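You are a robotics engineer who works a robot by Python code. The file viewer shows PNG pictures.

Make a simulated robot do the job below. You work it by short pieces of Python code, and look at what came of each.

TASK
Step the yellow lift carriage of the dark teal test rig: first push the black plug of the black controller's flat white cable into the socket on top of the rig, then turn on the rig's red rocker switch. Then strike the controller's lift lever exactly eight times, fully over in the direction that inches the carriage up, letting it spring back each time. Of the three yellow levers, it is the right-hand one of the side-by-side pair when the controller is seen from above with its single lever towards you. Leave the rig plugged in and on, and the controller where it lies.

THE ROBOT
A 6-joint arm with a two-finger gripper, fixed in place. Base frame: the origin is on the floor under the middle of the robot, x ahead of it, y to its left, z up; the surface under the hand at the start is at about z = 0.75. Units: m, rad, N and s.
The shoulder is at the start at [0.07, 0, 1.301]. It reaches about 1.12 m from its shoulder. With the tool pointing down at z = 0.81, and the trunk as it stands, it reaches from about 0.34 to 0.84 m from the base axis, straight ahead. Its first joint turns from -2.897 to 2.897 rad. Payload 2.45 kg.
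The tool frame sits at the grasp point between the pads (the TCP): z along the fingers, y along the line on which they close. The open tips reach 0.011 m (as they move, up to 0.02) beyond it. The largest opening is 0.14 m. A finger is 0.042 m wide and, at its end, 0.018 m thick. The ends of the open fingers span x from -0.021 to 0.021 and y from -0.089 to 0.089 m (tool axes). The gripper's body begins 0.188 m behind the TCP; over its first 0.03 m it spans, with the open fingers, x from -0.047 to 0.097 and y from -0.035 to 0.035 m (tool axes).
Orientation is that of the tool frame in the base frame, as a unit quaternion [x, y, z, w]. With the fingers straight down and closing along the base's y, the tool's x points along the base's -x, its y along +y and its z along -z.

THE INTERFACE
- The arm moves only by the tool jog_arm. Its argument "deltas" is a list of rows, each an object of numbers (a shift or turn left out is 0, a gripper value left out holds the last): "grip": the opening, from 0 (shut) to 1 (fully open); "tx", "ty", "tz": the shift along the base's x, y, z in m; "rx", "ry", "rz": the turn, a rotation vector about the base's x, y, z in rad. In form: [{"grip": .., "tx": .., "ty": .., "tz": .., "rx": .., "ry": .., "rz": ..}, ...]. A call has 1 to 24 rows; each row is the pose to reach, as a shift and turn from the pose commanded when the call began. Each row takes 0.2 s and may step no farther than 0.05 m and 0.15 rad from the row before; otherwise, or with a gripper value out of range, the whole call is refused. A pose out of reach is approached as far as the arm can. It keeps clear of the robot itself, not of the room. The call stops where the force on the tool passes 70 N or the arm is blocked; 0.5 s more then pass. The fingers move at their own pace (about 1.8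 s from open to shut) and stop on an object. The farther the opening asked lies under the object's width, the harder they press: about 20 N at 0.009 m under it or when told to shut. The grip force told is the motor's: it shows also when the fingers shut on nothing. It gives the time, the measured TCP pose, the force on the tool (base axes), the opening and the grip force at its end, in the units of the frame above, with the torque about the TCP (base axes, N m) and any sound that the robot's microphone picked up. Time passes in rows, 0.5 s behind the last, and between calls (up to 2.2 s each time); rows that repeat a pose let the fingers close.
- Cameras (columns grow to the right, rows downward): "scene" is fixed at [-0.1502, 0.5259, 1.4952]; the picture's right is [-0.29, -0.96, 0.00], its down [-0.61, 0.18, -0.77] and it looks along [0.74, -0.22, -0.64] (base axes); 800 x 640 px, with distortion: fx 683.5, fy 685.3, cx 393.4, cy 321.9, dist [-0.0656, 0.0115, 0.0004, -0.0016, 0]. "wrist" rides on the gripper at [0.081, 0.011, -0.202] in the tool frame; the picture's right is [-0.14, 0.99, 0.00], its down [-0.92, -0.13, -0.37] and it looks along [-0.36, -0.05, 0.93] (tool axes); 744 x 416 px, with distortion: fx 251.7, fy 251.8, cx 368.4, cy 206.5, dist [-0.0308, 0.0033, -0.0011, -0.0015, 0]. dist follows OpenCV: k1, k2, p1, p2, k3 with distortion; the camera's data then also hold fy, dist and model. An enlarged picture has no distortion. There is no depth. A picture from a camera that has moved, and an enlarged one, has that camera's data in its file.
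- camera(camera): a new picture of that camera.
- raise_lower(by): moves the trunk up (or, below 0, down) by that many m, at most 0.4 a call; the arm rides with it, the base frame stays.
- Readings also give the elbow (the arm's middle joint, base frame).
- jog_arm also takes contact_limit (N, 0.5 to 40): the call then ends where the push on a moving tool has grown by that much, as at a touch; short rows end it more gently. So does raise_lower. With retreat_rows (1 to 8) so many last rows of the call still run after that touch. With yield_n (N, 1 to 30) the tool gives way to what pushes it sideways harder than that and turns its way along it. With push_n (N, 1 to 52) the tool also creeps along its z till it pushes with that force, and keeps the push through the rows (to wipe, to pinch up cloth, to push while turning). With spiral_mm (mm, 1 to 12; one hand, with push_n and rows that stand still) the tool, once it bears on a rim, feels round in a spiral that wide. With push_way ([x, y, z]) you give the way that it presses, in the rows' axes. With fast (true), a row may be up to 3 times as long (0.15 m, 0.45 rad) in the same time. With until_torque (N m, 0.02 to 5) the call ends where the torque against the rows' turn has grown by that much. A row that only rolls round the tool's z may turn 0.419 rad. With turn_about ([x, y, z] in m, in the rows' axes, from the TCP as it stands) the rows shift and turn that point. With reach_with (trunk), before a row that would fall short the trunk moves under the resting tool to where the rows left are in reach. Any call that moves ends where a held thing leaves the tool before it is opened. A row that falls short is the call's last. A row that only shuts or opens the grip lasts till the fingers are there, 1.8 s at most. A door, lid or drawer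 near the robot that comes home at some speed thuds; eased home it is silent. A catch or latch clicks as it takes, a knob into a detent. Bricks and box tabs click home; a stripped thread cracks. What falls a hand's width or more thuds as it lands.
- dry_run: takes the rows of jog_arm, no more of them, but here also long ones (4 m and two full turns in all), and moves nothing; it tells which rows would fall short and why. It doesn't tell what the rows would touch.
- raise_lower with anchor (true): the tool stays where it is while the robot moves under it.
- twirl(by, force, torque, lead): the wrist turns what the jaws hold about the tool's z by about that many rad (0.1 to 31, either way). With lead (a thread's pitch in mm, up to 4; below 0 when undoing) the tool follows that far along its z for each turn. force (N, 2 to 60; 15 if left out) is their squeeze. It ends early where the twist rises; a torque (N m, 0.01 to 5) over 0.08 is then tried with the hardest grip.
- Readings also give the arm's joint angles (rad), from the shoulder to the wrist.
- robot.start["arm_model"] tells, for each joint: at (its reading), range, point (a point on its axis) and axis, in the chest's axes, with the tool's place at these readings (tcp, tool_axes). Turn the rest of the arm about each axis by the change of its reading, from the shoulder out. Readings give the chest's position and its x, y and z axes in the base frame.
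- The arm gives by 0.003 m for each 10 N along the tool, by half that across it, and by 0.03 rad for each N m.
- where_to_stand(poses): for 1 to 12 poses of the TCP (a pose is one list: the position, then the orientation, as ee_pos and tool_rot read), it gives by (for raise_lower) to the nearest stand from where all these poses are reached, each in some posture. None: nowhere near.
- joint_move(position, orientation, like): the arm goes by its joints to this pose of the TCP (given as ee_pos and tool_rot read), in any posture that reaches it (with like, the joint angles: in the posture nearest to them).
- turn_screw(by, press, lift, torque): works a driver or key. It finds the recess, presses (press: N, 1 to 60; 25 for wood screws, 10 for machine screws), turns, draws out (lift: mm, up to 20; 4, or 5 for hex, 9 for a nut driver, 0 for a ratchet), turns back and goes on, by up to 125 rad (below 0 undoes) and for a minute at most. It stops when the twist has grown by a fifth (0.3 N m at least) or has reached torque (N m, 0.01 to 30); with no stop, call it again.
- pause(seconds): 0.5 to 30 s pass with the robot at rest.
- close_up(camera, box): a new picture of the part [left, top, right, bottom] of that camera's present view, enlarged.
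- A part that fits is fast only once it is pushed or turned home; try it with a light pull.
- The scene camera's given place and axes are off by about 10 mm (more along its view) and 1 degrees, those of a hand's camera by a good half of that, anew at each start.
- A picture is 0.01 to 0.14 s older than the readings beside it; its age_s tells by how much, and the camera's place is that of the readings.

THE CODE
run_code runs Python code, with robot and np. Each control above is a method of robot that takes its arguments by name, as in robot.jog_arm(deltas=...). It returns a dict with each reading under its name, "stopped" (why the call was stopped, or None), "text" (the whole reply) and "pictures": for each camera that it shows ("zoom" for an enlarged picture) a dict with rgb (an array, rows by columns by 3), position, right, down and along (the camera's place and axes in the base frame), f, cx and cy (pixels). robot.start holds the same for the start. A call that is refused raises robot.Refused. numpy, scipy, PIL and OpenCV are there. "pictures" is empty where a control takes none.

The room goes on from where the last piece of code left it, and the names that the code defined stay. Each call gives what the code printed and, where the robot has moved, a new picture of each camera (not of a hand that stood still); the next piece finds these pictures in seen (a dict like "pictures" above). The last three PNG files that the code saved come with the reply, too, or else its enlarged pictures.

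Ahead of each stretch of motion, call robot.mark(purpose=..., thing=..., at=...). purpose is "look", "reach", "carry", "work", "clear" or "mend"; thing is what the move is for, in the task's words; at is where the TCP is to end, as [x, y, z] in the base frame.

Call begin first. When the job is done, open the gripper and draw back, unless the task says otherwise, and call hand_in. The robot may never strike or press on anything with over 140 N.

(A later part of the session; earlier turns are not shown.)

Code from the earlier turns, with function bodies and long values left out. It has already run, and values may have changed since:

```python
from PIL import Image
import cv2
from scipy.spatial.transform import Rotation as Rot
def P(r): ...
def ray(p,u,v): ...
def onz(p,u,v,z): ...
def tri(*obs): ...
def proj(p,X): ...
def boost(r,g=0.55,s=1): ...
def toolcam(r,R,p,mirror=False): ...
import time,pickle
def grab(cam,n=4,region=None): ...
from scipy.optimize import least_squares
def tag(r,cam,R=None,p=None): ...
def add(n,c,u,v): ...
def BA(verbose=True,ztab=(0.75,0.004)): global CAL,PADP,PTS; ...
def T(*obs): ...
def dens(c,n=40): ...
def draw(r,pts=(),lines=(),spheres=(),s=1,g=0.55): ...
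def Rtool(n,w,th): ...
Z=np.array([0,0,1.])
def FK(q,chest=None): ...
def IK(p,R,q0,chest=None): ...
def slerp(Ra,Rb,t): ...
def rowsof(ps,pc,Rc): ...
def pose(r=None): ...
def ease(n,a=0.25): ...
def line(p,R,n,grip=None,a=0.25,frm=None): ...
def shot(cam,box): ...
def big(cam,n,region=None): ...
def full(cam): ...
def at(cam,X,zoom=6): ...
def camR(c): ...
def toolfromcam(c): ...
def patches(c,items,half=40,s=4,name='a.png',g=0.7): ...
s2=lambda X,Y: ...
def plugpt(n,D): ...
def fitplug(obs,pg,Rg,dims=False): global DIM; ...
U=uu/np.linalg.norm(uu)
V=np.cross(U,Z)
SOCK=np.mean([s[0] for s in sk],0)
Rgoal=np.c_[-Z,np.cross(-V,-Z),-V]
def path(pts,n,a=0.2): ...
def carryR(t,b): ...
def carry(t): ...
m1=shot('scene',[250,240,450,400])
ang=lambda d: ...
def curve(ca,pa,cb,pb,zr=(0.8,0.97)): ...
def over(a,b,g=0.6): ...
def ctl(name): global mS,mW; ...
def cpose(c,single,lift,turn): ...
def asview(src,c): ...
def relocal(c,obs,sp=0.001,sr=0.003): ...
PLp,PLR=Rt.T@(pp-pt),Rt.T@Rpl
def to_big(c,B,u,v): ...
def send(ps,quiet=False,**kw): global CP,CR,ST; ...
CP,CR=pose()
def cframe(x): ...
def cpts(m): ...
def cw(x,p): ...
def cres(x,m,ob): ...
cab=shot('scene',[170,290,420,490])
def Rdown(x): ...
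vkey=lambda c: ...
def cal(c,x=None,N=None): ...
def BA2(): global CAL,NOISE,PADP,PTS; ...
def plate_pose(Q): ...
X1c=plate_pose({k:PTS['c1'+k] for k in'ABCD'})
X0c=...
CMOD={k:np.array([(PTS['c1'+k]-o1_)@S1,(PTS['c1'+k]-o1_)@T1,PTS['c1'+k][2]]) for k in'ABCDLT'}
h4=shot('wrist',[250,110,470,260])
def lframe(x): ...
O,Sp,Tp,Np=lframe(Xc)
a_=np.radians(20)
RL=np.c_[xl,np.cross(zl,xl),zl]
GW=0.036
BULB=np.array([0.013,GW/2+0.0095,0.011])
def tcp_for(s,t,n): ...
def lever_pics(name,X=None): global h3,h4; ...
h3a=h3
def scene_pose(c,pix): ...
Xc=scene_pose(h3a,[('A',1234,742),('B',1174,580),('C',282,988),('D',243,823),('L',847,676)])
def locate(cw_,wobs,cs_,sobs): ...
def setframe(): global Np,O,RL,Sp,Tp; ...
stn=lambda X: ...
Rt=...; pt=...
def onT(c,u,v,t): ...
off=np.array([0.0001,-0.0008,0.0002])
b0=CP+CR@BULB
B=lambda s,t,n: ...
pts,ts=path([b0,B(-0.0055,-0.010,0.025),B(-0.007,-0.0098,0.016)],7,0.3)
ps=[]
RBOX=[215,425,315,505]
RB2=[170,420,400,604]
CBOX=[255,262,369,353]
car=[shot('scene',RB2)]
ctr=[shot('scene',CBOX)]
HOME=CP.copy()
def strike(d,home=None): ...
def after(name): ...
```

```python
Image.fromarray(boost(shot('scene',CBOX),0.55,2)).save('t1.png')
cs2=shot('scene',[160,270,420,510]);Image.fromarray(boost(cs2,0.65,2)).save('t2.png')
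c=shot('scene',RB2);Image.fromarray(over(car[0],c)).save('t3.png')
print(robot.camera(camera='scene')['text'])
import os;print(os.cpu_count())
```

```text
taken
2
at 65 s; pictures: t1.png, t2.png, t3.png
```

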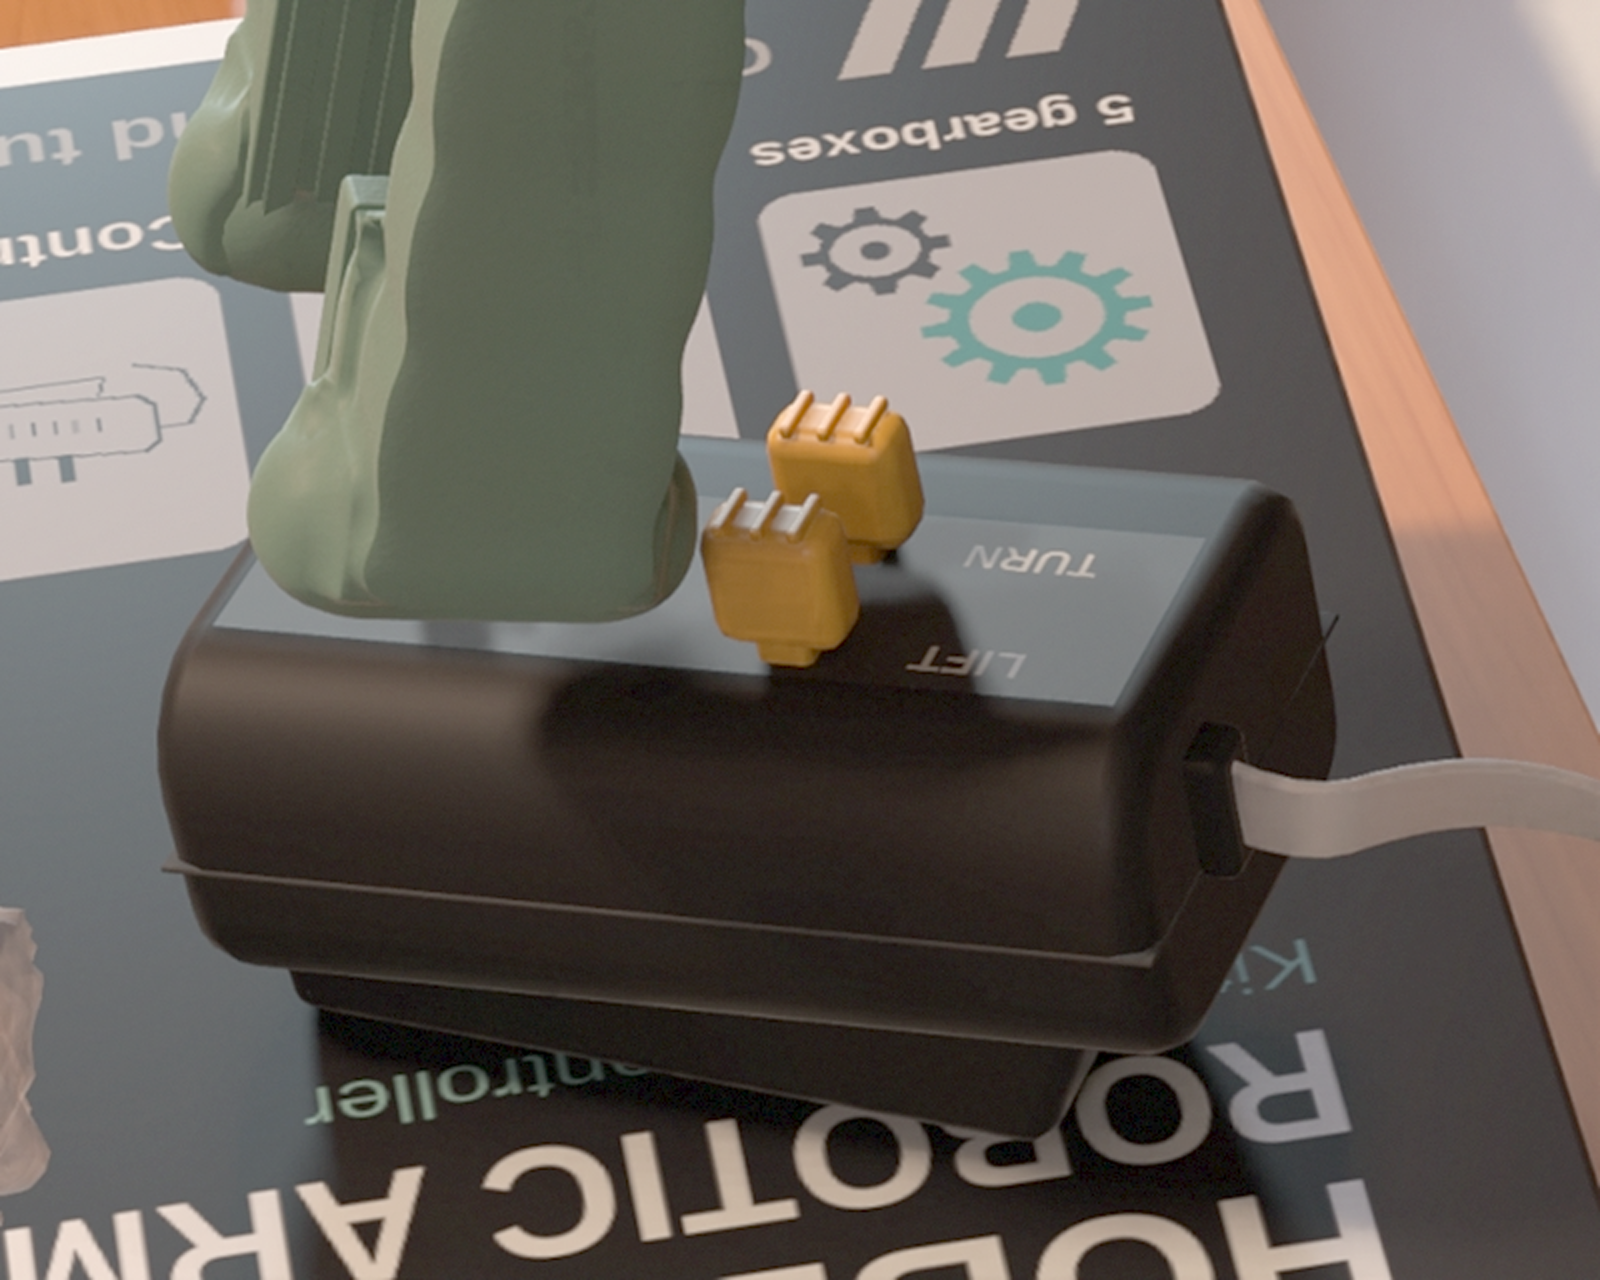

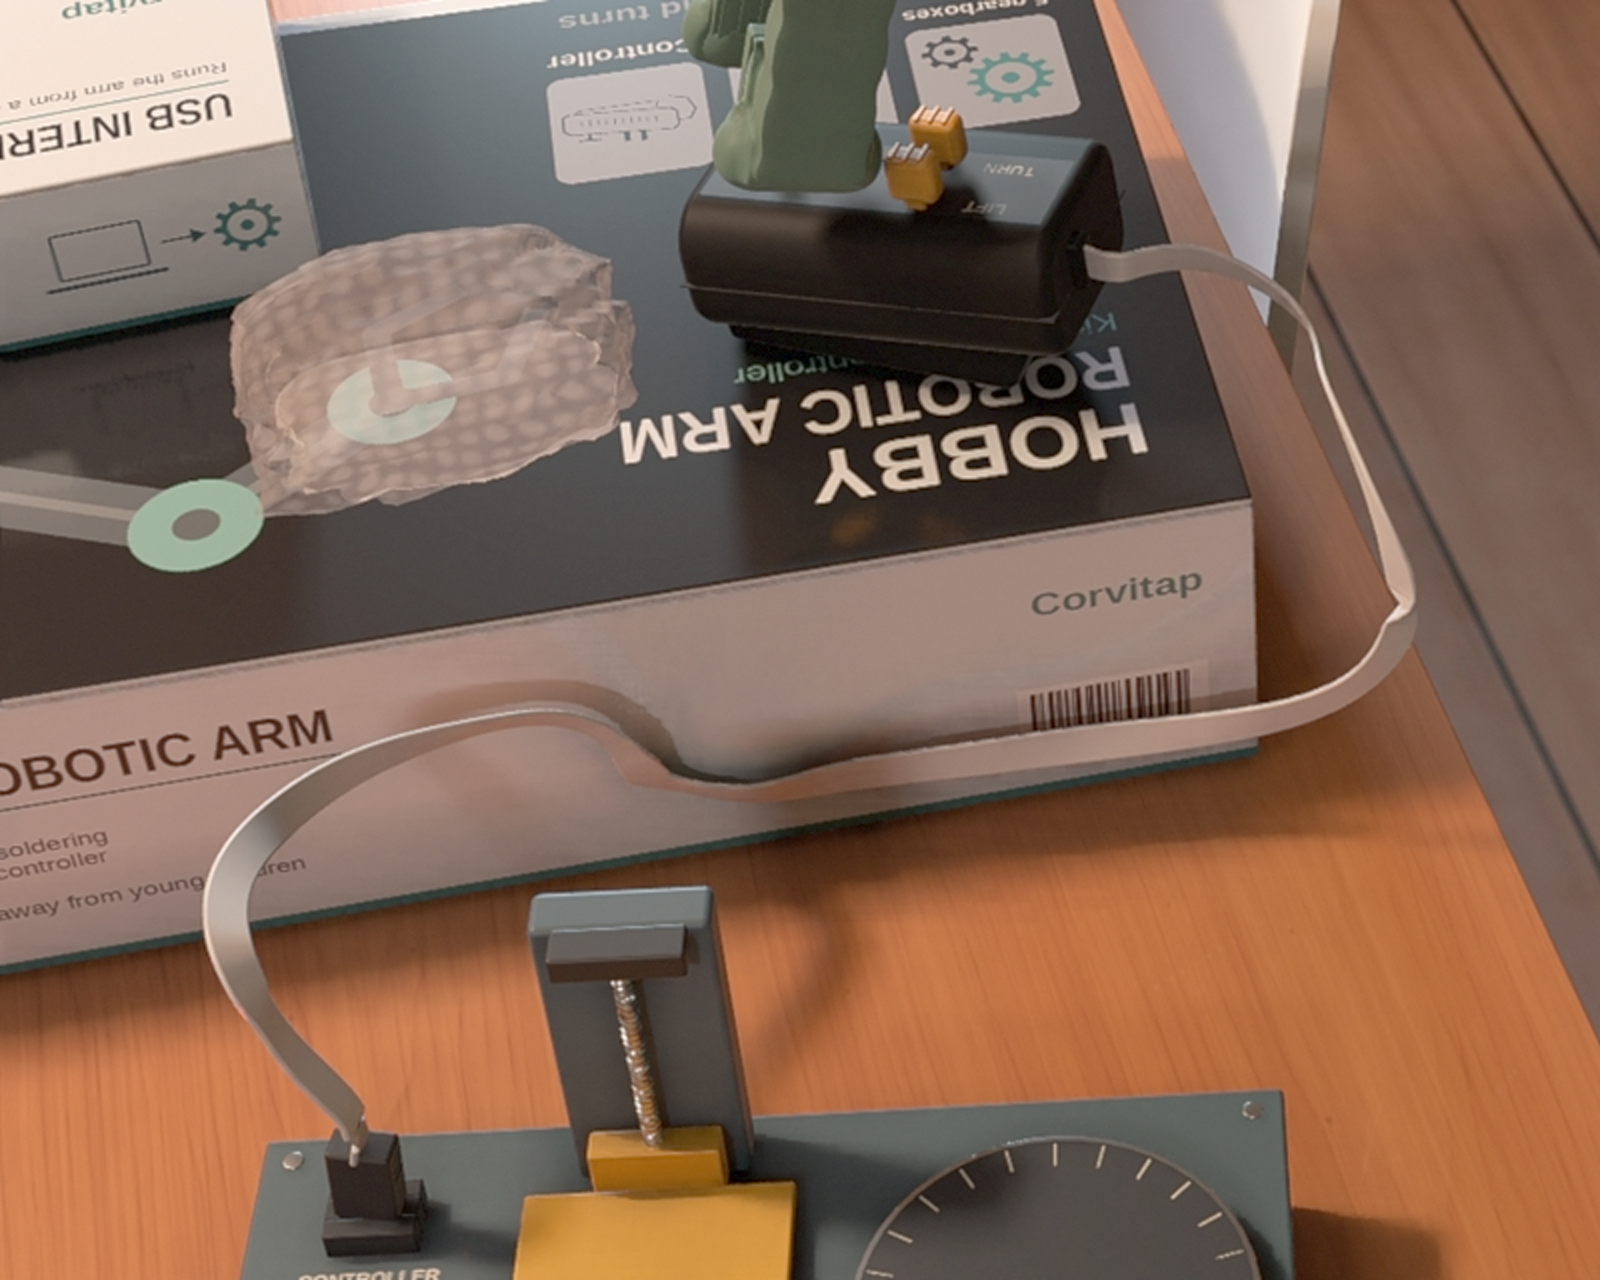

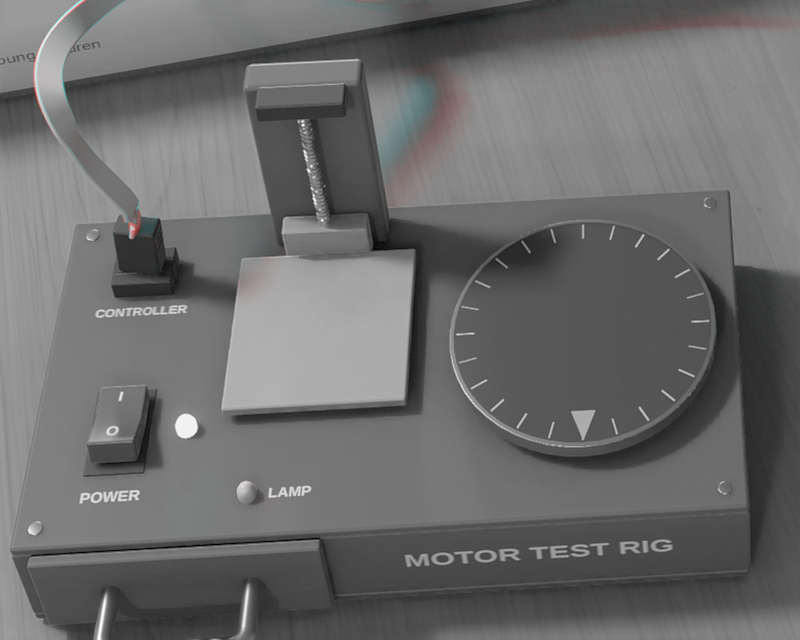

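```python
Xprev=Xc.copy()
Xc=scene_pose(ctr[-1],[('A',1116,707),('B',1204,539),('C',213,627),('L',767,512),('T',834,414)]);setframe()
poly=np.array([(0.629,0.339,0.892),(0.632,0.330,0.892),(0.656,0.320,0.890),(0.672,0.306,0.892),(0.677,0.293,0.895),(0.675,0.274,0.894),(0.671,0.25,0.893),(0.675,0.231,0.892),(0.69,0.218,0.892),(0.712,0.217,0.883),(0.724,0.229,0.875),(0.727,0.25,0.87),(0.718,0.274,0.87),(0.704,0.299,0.868),(0.695,0.315,0.861),(0.686,0.326,0.858),(0.658,0.347,0.857),(0.632,0.35,0.857),(0.613,0.323,0.859),(0.603,0.305,0.855),(0.59,0.288,0.839),(0.571,0.276,0.822),(0.55,0.264,0.798),(0.521,0.255,0.782),(0.489,0.255,0.78),(0.479,0.261,0.776),(0.474,0.274,0.771),(0.469,0.284,0.763),(0.462,0.294,0.757),(0.461,0.306,0.755)])
sl=np.r_[0,np.cumsum(np.linalg.norm(np.diff(poly,axis=0),axis=1))];NL=26
REST=np.array([np.interp(np.linspace(0,sl[-1],NL+1),sl,poly[:,i]) for i in range(3)]).T;SEG=np.diff(REST,axis=0)
bx=PTS['bt_br']-PTS['bt_fr'];bx[2]=0;bx/=np.linalg.norm(bx);by=np.cross(Z,bx)
BOX=(PTS['bt_fr']*[1,1,0]+bx*0.14+by*0.205+Z*0.75,np.c_[bx,by,Z],np.array([0.14,0.205,0.099]))
TAB=(np.array([0.6,0.78,0.65]),np.eye(3),np.array([0.7,0.5,0.1]))
TOW=(np.array([0.397,0.51,0.82]),np.c_[V,U,Z],np.array([0.007,0.02,0.066]))
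def cbox(x):
    o,S,Tt=cframe(x);return (o+S*0.003+Z*0.877,np.c_[S,Tt,Z],np.array([0.056,0.029,0.027]))
def sdf(Pn,b):
    q=(Pn-b[0])@b[1];d=np.abs(q)-b[2];out=np.maximum(d,0);no=np.linalg.norm(out,axis=1)
    g=np.where(no[:,None]>0,out/np.maximum(no,1e-9)[:,None],np.eye(3)[d.argmax(1)])*np.sign(q)
    return no+np.minimum(d.max(1),0),g@b[1].T
def skew(v): 
    K=np.zeros(v.shape[:-1]+(3,3));K[...,0,1]=-v[...,2];K[...,0,2]=v[...,1];K[...,1,0]=v[...,2];K[...,1,2]=-v[...,0];K[...,2,0]=-v[...,1];K[...,2,1]=v[...,0];return K
def rod(Rs,xc,pe,Re,grav=0.0,pins=(),it=60,obst=None):
    # Rs: absolute link rotations; unit joint stiffness
    Rc=Rot.from_rotvec(Z*(xc[2]-X0c[2])).as_matrix();p0_=np.r_[xc[:2],0]+Rc@(REST[0]-np.r_[X0c[:2],0])
    obs=obst if obst is not None else [BOX,TAB,TOW];Kp=300.;Kc=150.
    def ev(Rs,jac=True):
        A=np.concatenate([[Rc],Rs,[Re]]);th=Rot.from_matrix(A[1:]@A[:-1].transpose(0,2,1)).as_rotvec()
        d=np.einsum('nij,nj->ni',Rs,SEG);Pn=p0_+np.r_[np.zeros((1,3)),np.cumsum(d,0)]
        Sk=-skew(d);W=np.tril(np.ones((NL+1,NL)),-1);W=np.r_[W,(W[1:]+W[:-1])/2];Q=np.r_[Pn,(Pn[1:]+Pn[:-1])/2]
        JP=lambda j:(W[j][:,None,None]*Sk).transpose(1,0,2).reshape(3,-1)
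        r=[th.ravel(),Kp*(Pn[-1]-pe)];J=[np.kron(np.eye(NL+1,NL)-np.eye(NL+1,NL,-1),np.eye(3)),Kp*JP(NL)]
        for j,X in pins: r.append(Kp*(Pn[j]-X));J.append(Kp*JP(j))
        wc=np.zeros(6)
        for bi,b in enumerate(obs+[cbox(xc)]):
            s_,g=sdf(Q,b)
            for j in np.where(s_<0.004)[0]:
                if bi==len(obs) and j in(0,NL+1): continue
                r.append([Kc*(s_[j]-0.004)]);J.append(Kc*(g[j]@JP(j))[None])
                if bi==len(obs): f=Kc*Kc*(s_[j]-0.004)*g[j];wc+=np.r_[f,np.cross(Q[j]-np.r_[xc[:2],0.85],f)]
        r=np.concatenate(r);J=np.concatenate(J);gg=grav*(W[:NL+1].sum(0)[:,None]*Sk[:,2,:]).ravel()
        return 0.5*r@r+grav*Pn[:,2].sum(),J.T@r+gg,J.T@J,Pn,th,wc
    lam=0.01;cur=ev(Rs)
    for k in range(it):
        dx=-np.linalg.solve(cur[2]+lam*np.eye(3*NL),cur[1]);m=np.abs(dx).max();dx*=min(1,0.1/max(m,1e-9))
        Rn=Rot.from_rotvec(dx.reshape(-1,3)).as_matrix()@Rs;new=ev(Rn)
        if new[0]<cur[0]:
            done=cur[0]-new[0]<1e-8;Rs,cur=Rn,new;lam=max(lam/2,1e-4)
            if done: break
        else: lam*=4
    Pn,th,wc=cur[3:]
    # wrench on the controller from the first free joints: m_i = m_0 + (p0-pi) x F
    n=4;Am=np.concatenate([np.c_[skew(Pn[0]-Pn[i]),np.eye(3)] for i in range(n)]);sol=np.linalg.lstsq(Am,th[:n].ravel(),rcond=None)[0]
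    F=sol[:3];M=sol[3:]+np.cross(Pn[0]-np.r_[xc[:2],0.85],F)
    return Rs,Pn,F+wc[:3],M+wc[3:],cur[0]
Rp0=np.c_[[0,1,0],[-1,0,0],[0,0,1.]]
def plugend(p,qt): R=Rot.from_quat(qt).as_matrix();return np.array(p)+R@(PLp-PLR[:,0]*0.0217),R@PLR@Rp0.T
Xa=np.array([0.61,0.417,np.radians(-91)])
hist=[(X0c,REST[-1],np.eye(3)),(X0c,np.array([0.462,0.33,0.90]),Rot.from_rotvec([-0.5,0,0.3]).as_matrix()),(Xa,*plugend([0.45,0.4685,0.954],[0.267,0.964,0.01,0.007])),(X1c,*plugend([0.387,0.394,0.94],[0.138,0.99,0.012,0.004])),(X1c,*plugend([0.315,0.374,0.935],[0.138,0.99,0.012,0.005])),(X1c,*plugend([0.33,0.535,0.955],[0.11,0.98,0.02,0.13])),(X1c,*plugend([0.377,0.585,0.897],[0.085,0.963,0.029,0.255])),(X1c,SOCK+Z*0.023,Rgoal@Rp0.T)]
def run_hist(grav):
    Rs=np.tile(np.eye(3),(NL,1,1));out=[]
    for (xa,pa,Ra_),(xb,pb,Rb_) in zip(hist[:-1],hist[1:]):
        for t in np.linspace(0,1,7)[1:]: res=rod(Rs,xa+(xb-xa)*t,pa+(pb-pa)*t,slerp(Ra_,Rb_,t),grav,it=150 if t==1 else 40);Rs=res[0]
        out.append(res);print('F',res[2].round(2),'M',res[3].round(3),'E',round(res[4],3))
    return out
t=time.time();H0=run_hist(0.0);print(time.time()-t)
def showrod(c,Pn,name,s=1):
    Image.fromarray(draw(c,pts=list(Pn),lines=list(zip(Pn[:-1],Pn[1:])),s=s,g=0.7)).save(name)
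showrod(cab,H0[-1][1],'u1.png');showrod(m1,H0[1][1],'u2.png')
```

```text
pose [0.615  0.4033] -123.42091832083003 vs start [-0.0026  0.0035] -51.31560114120762 res 0.00046758936192431433
F [0.58 0.5  0.5 ] M [-0.085  0.026  0.084] E 0.086
F [0.19 2.35 1.06] M [-0.253  0.036  0.088] E 0.558
F [-0.58  1.91  1.1 ] M [-0.245  0.011  0.006] E 0.494
F [-1.07  1.91  0.94] M [-0.274  0.001 -0.18 ] E 0.486
F [-1.1   4.39  1.86] M [-0.399  0.126 -0.443] E 1.075
F [-0.55  5.04  1.91] M [-0.346  0.146 -0.432] E 1.267
F [-0.85  4.77  1.54] M [-0.239  0.093 -0.4  ] E 1.134
0.501204252243042
at 65 s; pictures: u1.png, u2.png
```

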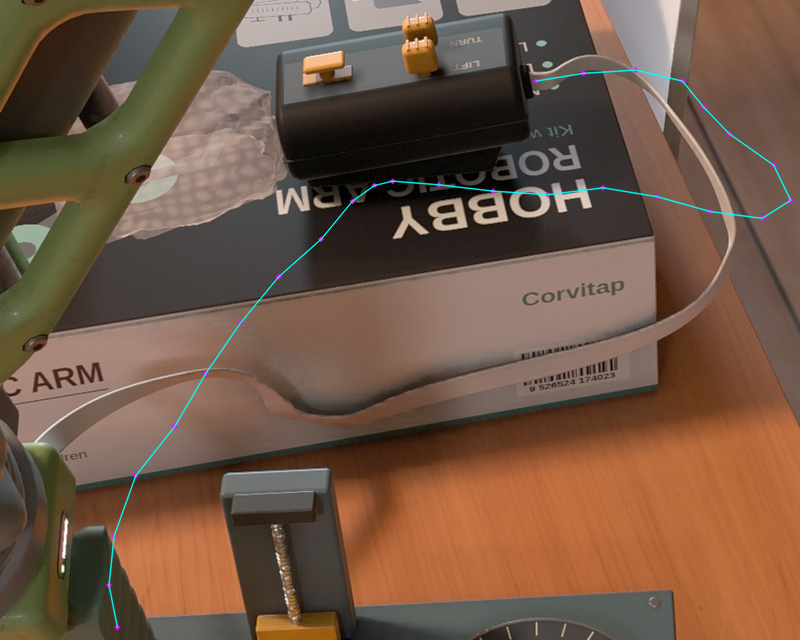

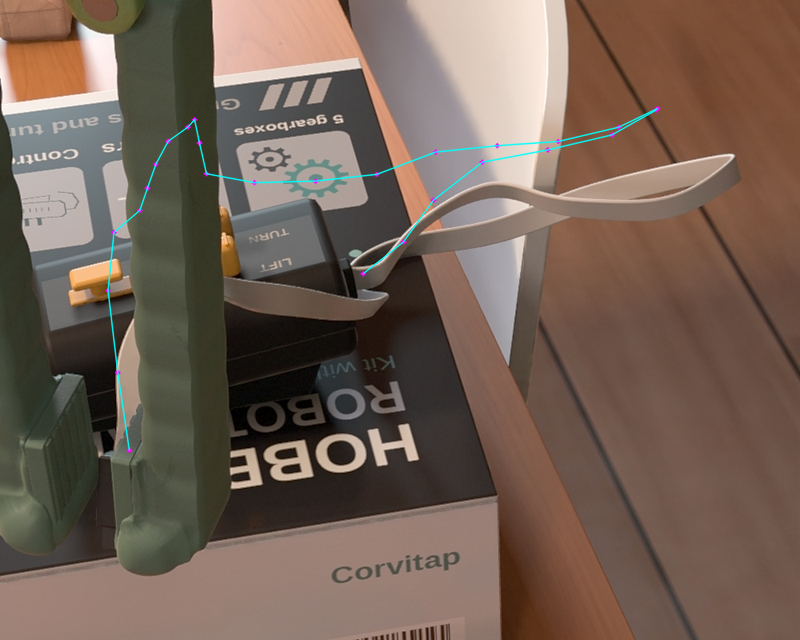

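```python
pe,Re=hist[-1][1:]
def sweep(Rs,xa,xb,grav):
    for t in np.linspace(0,1,6)[1:]: res=rod(Rs,xa+(xb-xa)*t,pe,Re,grav,it=200);Rs=res[0]
    return res
ims=[]
for grav in(0.0,0.2,0.5):
    Rs=H0[-1][0];top=rod(Rs,X1c,pe,Re,grav,it=300);Pn=top[1];Rs=top[0]
    for tgt_ in([(10,np.array([0.49,0.32,0.88])),(15,np.array([0.49,0.44,0.88]))],[(10,np.array([0.49,0.32,0.80])),(15,np.array([0.50,0.44,0.79]))]):
        Rs=rod(Rs,X1c,pe,Re,grav,pins=tgt_,it=300)[0]
    tr=rod(Rs,X1c,pe,Re,grav,it=400)
    print('grav',grav)
    for nm,st in(('trapped',tr),('top',top)):
        for xn,x in(('X1',X1c),('Xprev',Xprev),('now',Xc),('X0',X0c)):
            res=sweep(st[0],X1c,x,grav);print('  ',nm,xn,'F',res[2].round(2),'M',res[3].round(3),'E',round(res[4],3),res[1][10].round(3),res[1][15].round(3))
            if xn=='now' and nm=='trapped' or xn=='X0' and nm=='top': Pn=res[1];ims.append(cv2.resize(draw(cs2,pts=list(Pn),lines=list(zip(Pn[:-1],Pn[1:])),g=0.7),(640,512)))
Image.fromarray(np.vstack([np.hstack(ims[0::2]),np.hstack(ims[1::2])])).save('u3.png')
```

```text
grav 0.0
   trapped X1 F [-1.15  4.31  0.68] M [-0.085  0.111 -0.437] E 1.167 [0.511 0.335 0.832] [0.524 0.453 0.83 ]
   trapped Xprev F [-2.08  4.76  0.67] M [-0.059  0.107 -0.549] E 1.329 [0.513 0.332 0.831] [0.524 0.451 0.826]
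   trapped now F [-0.33  3.81  0.84] M [-0.133  0.129 -0.447] E 1.072 [0.492 0.33  0.853] [0.526 0.443 0.856]
   trapped X0 F [-4.65  5.12  0.5 ] M [ 0.009  0.123 -0.704] E 1.579 [0.516 0.341 0.828] [0.517 0.459 0.812]
   top X1 F [-0.85  4.77  1.54] M [-0.239  0.093 -0.4  ] E 1.134 [0.543 0.323 0.85 ] [0.555 0.437 0.88 ]
   top Xprev F [-1.68  4.92  1.64] M [-0.233  0.074 -0.473] E 1.293 [0.552 0.312 0.847] [0.555 0.428 0.875]
   top now F [-0.05  4.06  1.18] M [-0.172  0.131 -0.423] E 1.055 [0.51  0.324 0.856] [0.544 0.434 0.883]
   top X0 F [-2.34  6.07  2.75] M [-0.354  0.05  -0.445] E 1.492 [0.573 0.322 0.849] [0.564 0.438 0.877]
grav 0.2
   trapped X1 F [-1.98  4.45 -2.21] M [ 0.399  0.05  -0.377] E 5.672 [0.518 0.372 0.77 ] [0.512 0.49  0.758]
   trapped Xprev F [-3.26  5.07 -2.42] M [ 0.429  0.089 -0.505] E 5.84 [0.518 0.365 0.775] [0.508 0.483 0.757]
   trapped now F [-0.45  4.41 -2.3 ] M [ 0.358 -0.122 -0.366] E 5.621 [0.513 0.37  0.771] [0.523 0.487 0.759]
   trapped X0 F [-6.58  5.16 -2.51] M [ 0.408  0.21  -0.72 ] E 6.084 [0.517 0.361 0.788] [0.499 0.477 0.763]
   top X1 F [-0.9   4.91  1.29] M [-0.208  0.071 -0.379] E 5.858 [0.554 0.319 0.849] [0.562 0.435 0.873]
   top Xprev F [-1.86  4.82  1.46] M [-0.166  0.054 -0.443] E 5.999 [0.568 0.312 0.843] [0.563 0.426 0.877]
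   top now F [-0.31  3.76  0.48] M [-0.061  0.046 -0.37 ] E 5.782 [0.527 0.315 0.845] [0.553 0.427 0.874]
   top X0 F [-3.26  4.79  1.98] M [-0.221  0.025 -0.479] E 6.193 [0.587 0.31  0.843] [0.567 0.424 0.873]
grav 0.5
   trapped X1 F [-2.4   3.91 -2.47] M [ 0.452  0.036 -0.354] E 12.262 [0.518 0.374 0.765] [0.493 0.491 0.754]
   trapped Xprev F [-4.14  4.74 -4.75] M [ 0.665  0.078 -0.501] E 12.42 [0.518 0.372 0.766] [0.489 0.488 0.754]
   trapped now F [-1.16  3.94 -4.28] M [ 0.549 -0.225 -0.324] E 12.224 [0.516 0.374 0.763] [0.514 0.494 0.756]
   trapped X0 F [-8.28  4.53 -5.58] M [ 0.685  0.256 -0.782] E 12.678 [0.515 0.361 0.775] [0.479 0.473 0.754]
   top X1 F [-0.09  4.5   0.73] M [-0.126  0.041 -0.352] E 12.901 [0.557 0.319 0.849] [0.565 0.438 0.859]
   top Xprev F [-1.43  4.17  0.72] M [-0.027  0.022 -0.397] E 13.002 [0.582 0.311 0.84 ] [0.569 0.425 0.874]
   top now F [ 0.28  3.25 -0.34] M [ 0.045 -0.042 -0.333] E 12.811 [0.537 0.314 0.843] [0.56  0.428 0.867]
   top X0 F [-3.49  3.84  1.1 ] M [-0.047  0.025 -0.501] E 13.183 [0.608 0.31  0.839] [0.571 0.418 0.875]
at 65 s; pictures: u3.png
```

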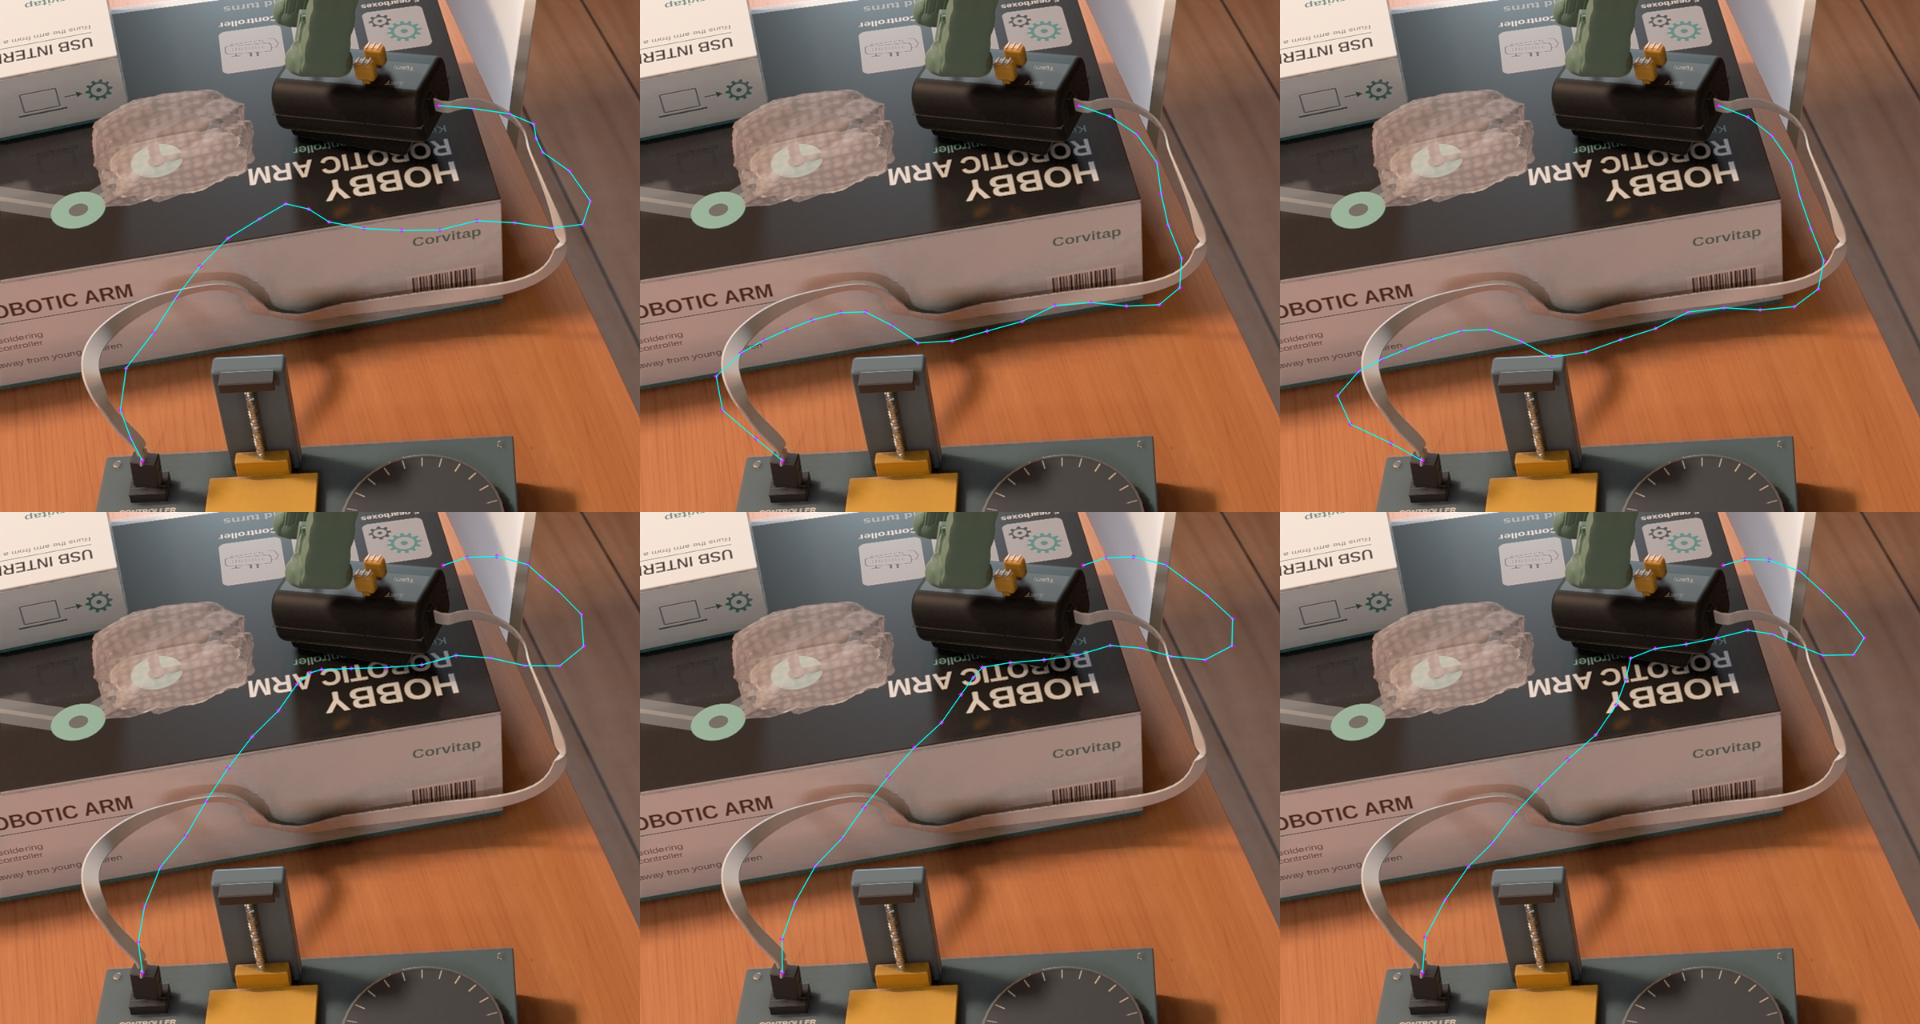

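```python
a_=np.radians(3);setframe()
BULB=np.array([-0.013,GW/2+0.0095,0.011]);off=np.array([0.0012,-0.0004,-0.0005])
b0=CP+CR@BULB;print(stn(b0))
pts,ts=path([b0,b0+Z*0.017+[0,0.003,0],B(0.005,-0.013,0.039),B(0.034,-0.0098,0.032)],10,0.25)
ps=[]
for p,t in zip(pts,ts):
    R=slerp(CR,RL,np.clip((t-0.15)/0.85,0,1));ps.append((p-R@BULB,R));print(stn(p),stn(ps[-1][0]+R@(BULB*[-1,1,1])))
robot.mark(purpose='reach',thing='lift lever',at=(B(0.033,-0.0098,0.016)-RL@BULB).tolist())
r=send(ps)
lever_pics('l3')
```

```text
[-0.0233 -0.0268  0.0242]
[-0.0237 -0.0273  0.0267] [-0.003  -0.014   0.0182]
[-0.0246 -0.0285  0.0339] [-0.0039 -0.0152  0.0254]
[-0.0233 -0.0281  0.0424] [-0.0016 -0.016   0.0345]
[-0.0166 -0.0236  0.0444] [ 0.0063 -0.0134  0.0376]
[-0.0064 -0.0172  0.0422] [ 0.0176 -0.009   0.0365]
[ 0.005  -0.0116  0.0384] [ 0.0299 -0.0055  0.0338]
[ 0.0158 -0.0089  0.0354] [ 0.0412 -0.0049  0.0319]
[ 0.0258 -0.0083  0.0331] [ 0.0517 -0.0065  0.0308]
[ 0.0317 -0.0085  0.0319] [ 0.0576 -0.008   0.0303]
[ 0.0336 -0.0086  0.0315] [ 0.0596 -0.0086  0.0302]
time_s: 67.6
ee_pos: [0.6058, 0.3576, 0.9485]
tool_rot: [-0.472, 0.881, -0.017, -0.024]
ft_force: [-0.1, 0.8, -0.3]
ft_torque: [0.0, 0.0, 0.0]
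gripper_width: 0.0358
finger_force: 0.0
joint angles: [-0.602, 0.942, 0.0, 1.415, -0.037, 0.833, -0.356]
elbow: [0.3665, 0.2038, 1.5129]
joints allow a turn about the tool's z of: [3.316, -2.618]
trunk travel left (down, up): [-0.111, 0.119]
chest position: [0.0399, 0.0003, 1.3012]
chest axes: [[1.0, 0.0, -0.0001], [0.0, 1.0, -0.0003], [0.0001, 0.0003, 1.0]]
stopped: None | err [-0.0017  0.0001  0.0001] [-0.0061 -0.0047 -0.0036]
bulb s,t,n 0.034903310823220075 -0.010178193235006782 0.03145045777754929
at 68 s; pictures: scene, wrist, l3w.png, l3s.png
```

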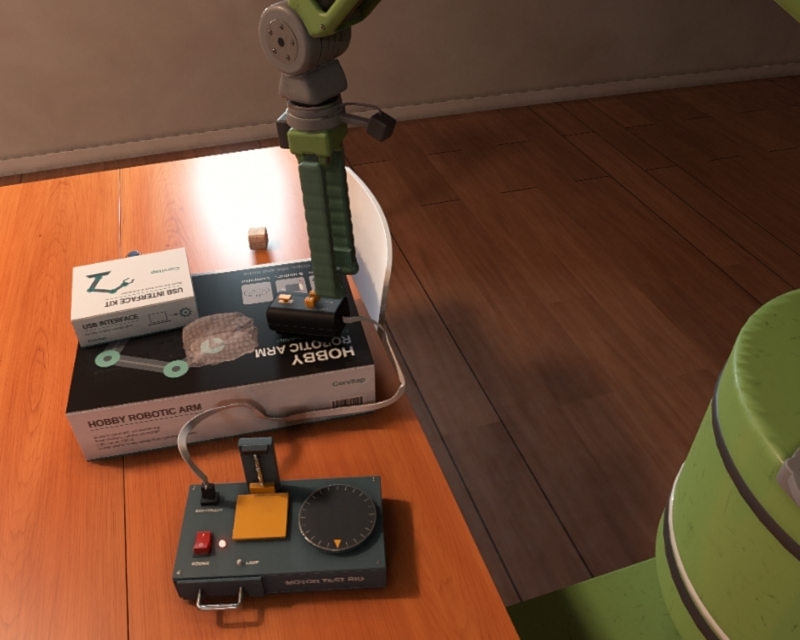

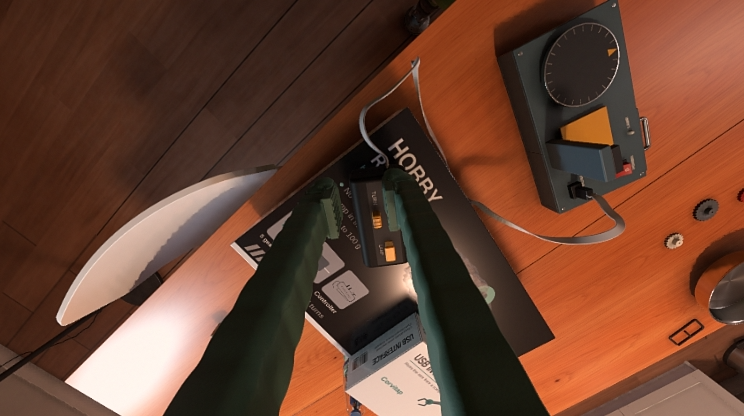

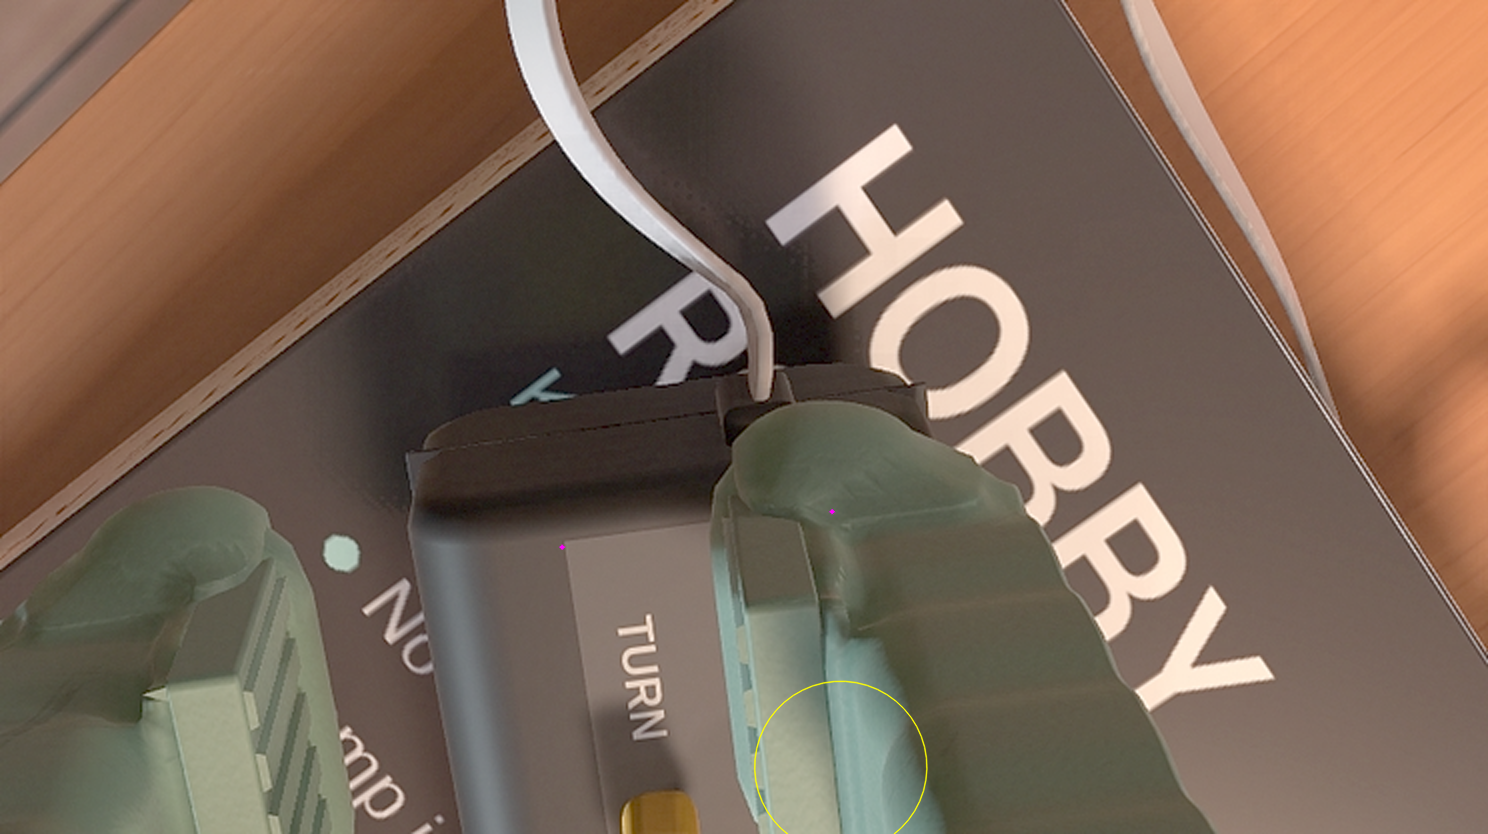

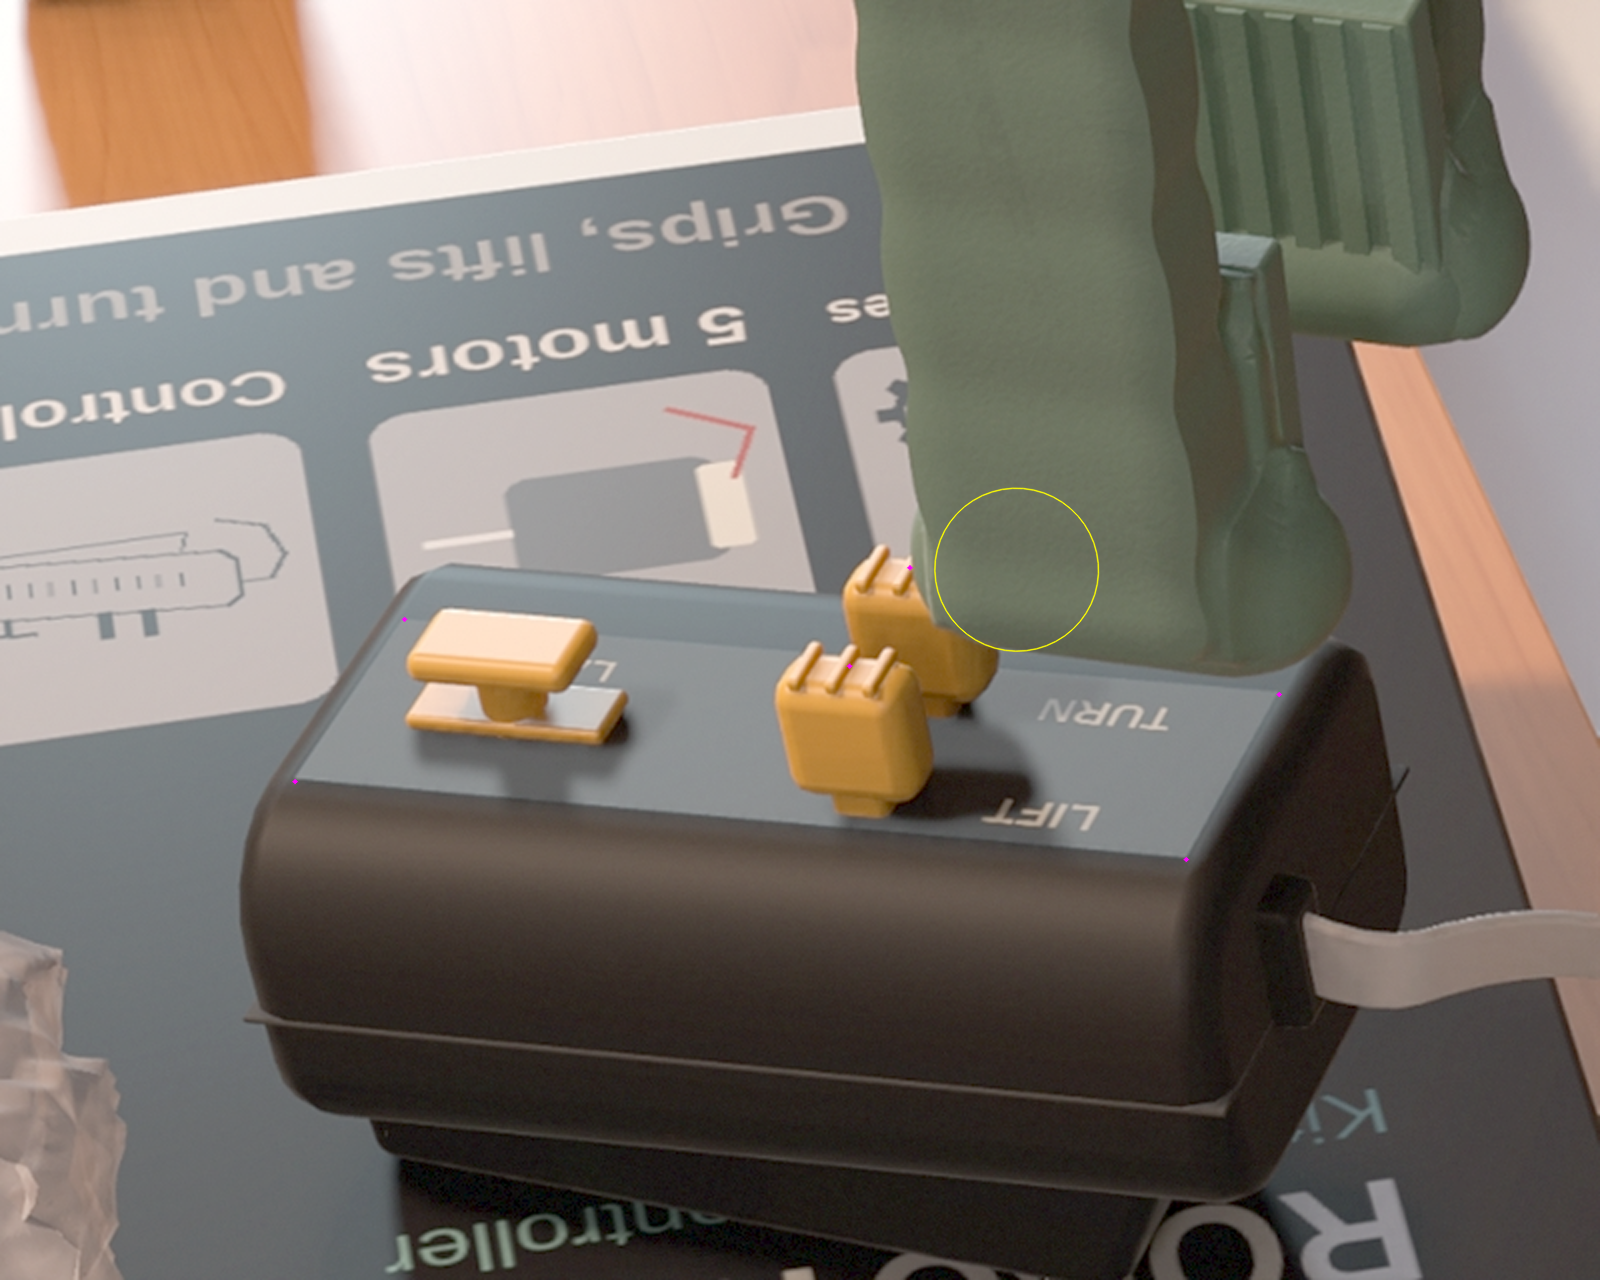

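```python
CBOX=[255,268,369,359]
ref=shot('scene',CBOX);rref=shot('scene',RBOX)
def track(a,b,uv,half=22,srch=60):
    A=cv2.cvtColor(boost(a),cv2.COLOR_RGB2GRAY).astype(np.float32);Bm=cv2.cvtColor(boost(b),cv2.COLOR_RGB2GRAY).astype(np.float32)
    u,v=int(uv[0]),int(uv[1]);t=A[v-half:v+half,u-half:u+half];u0,v0=max(0,u-half-srch),max(0,v-half-srch)
    m=cv2.matchTemplate(Bm[v0:v+half+srch,u0:u+half+srch],t,cv2.TM_CCOEFF_NORMED);j,i=np.unravel_index(m.argmax(),m.shape)
    sub=lambda a,b,c:0.5*(a-c)/(a-2*b+c)
    di=sub(*m[j,i-1:i+2]) if 0<i<m.shape[1]-1 else 0;dj=sub(*m[j-1:j+2,i]) if 0<j<m.shape[0]-1 else 0
    return np.array([u0+i+di-(u-half),v0+j+dj-(v-half)]),m.max()
def carriage():
    c=shot('scene',RBOX);cc=cal(rref);X=PTS['pl_a'];uv=proj(cc,X)
    def edge(im):
        a=im['rgb'].astype(float);col=a[:,int(uv[0])+60:int(uv[0])+140].mean(1);y=(col[:,0]-col[:,2])/(col.sum(1)+1)
        ok=(y>0.3)&(col[:,0]>110);return np.where(ok)[0].max()
    return (edge(rref)-edge(c))/(uv[1]-proj(cc,X+Z*0.01)[1])*10,c
def body(a,b):
    cc=cal(a);out=[]
    for p in([-0.032,0,0.908],[0.057,-0.02,0.888]):
        X=cw(Xc,p);uv=proj(cc,X);d,q=track(a,b,uv,30);out.append((onz(cc,*(uv+d),X[2])-X)*1000)
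    return np.array([[o@Sp,o@Tp] for o in out])
print(proj(cal(rref),PTS['pl_a']),carriage()[0])
HOME=B(0.032,-0.0095,0.016)-RL@BULB
robot.mark(purpose='work',thing='lift lever',at=(HOME-Sp*0.010).tolist())
r=send(line(HOME,RL,4,a=0.4)+[(HOME-Sp*0.0035,RL),(HOME-Sp*0.0065,RL)])
steps=[shot('scene',CBOX)];print('body',body(ref,steps[-1]),'car',carriage()[0])
Image.fromarray(over(ref,steps[-1])).resize((1600,1280),Image.BICUBIC).save('v1.png')
pt,Rt=toolfromcam(full('wrist'));print(stn(pt+Rt@BULB))
```

```text
[136.9699 913.9193] 0.0
time_s: 69.3
ee_pos: [0.6096, 0.3622, 0.9338]
tool_rot: [-0.472, 0.881, -0.017, -0.024]
ft_force: [-0.3, 0.0, 0.2]
ft_torque: [0.0, 0.03, -0.01]
gripper_width: 0.0358
finger_force: 0.1
joint angles: [-0.604, 0.983, 0.0, 1.382, -0.037, 0.827, -0.356]
elbow: [0.3725, 0.2066, 1.4971]
joints allow a turn about the tool's z of: [3.316, -2.618]
trunk travel left (down, up): [-0.111, 0.119]
chest position: [0.0398, 0.0, 1.3012]
chest axes: [[1.0, 0.0, 0.0], [0.0, 1.0, 0.0], [0.0, 0.0, 1.0]]
stopped: None | err [-0.0018 -0.0008  0.0022] [-0.0061 -0.0047 -0.0036]
body [[ 0.0022  0.0178]
 [-0.0282 -0.061 ]] car 0.0
[ 0.0268 -0.0077  0.016 ]
at 69 s; pictures: scene, wrist, v1.png
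```

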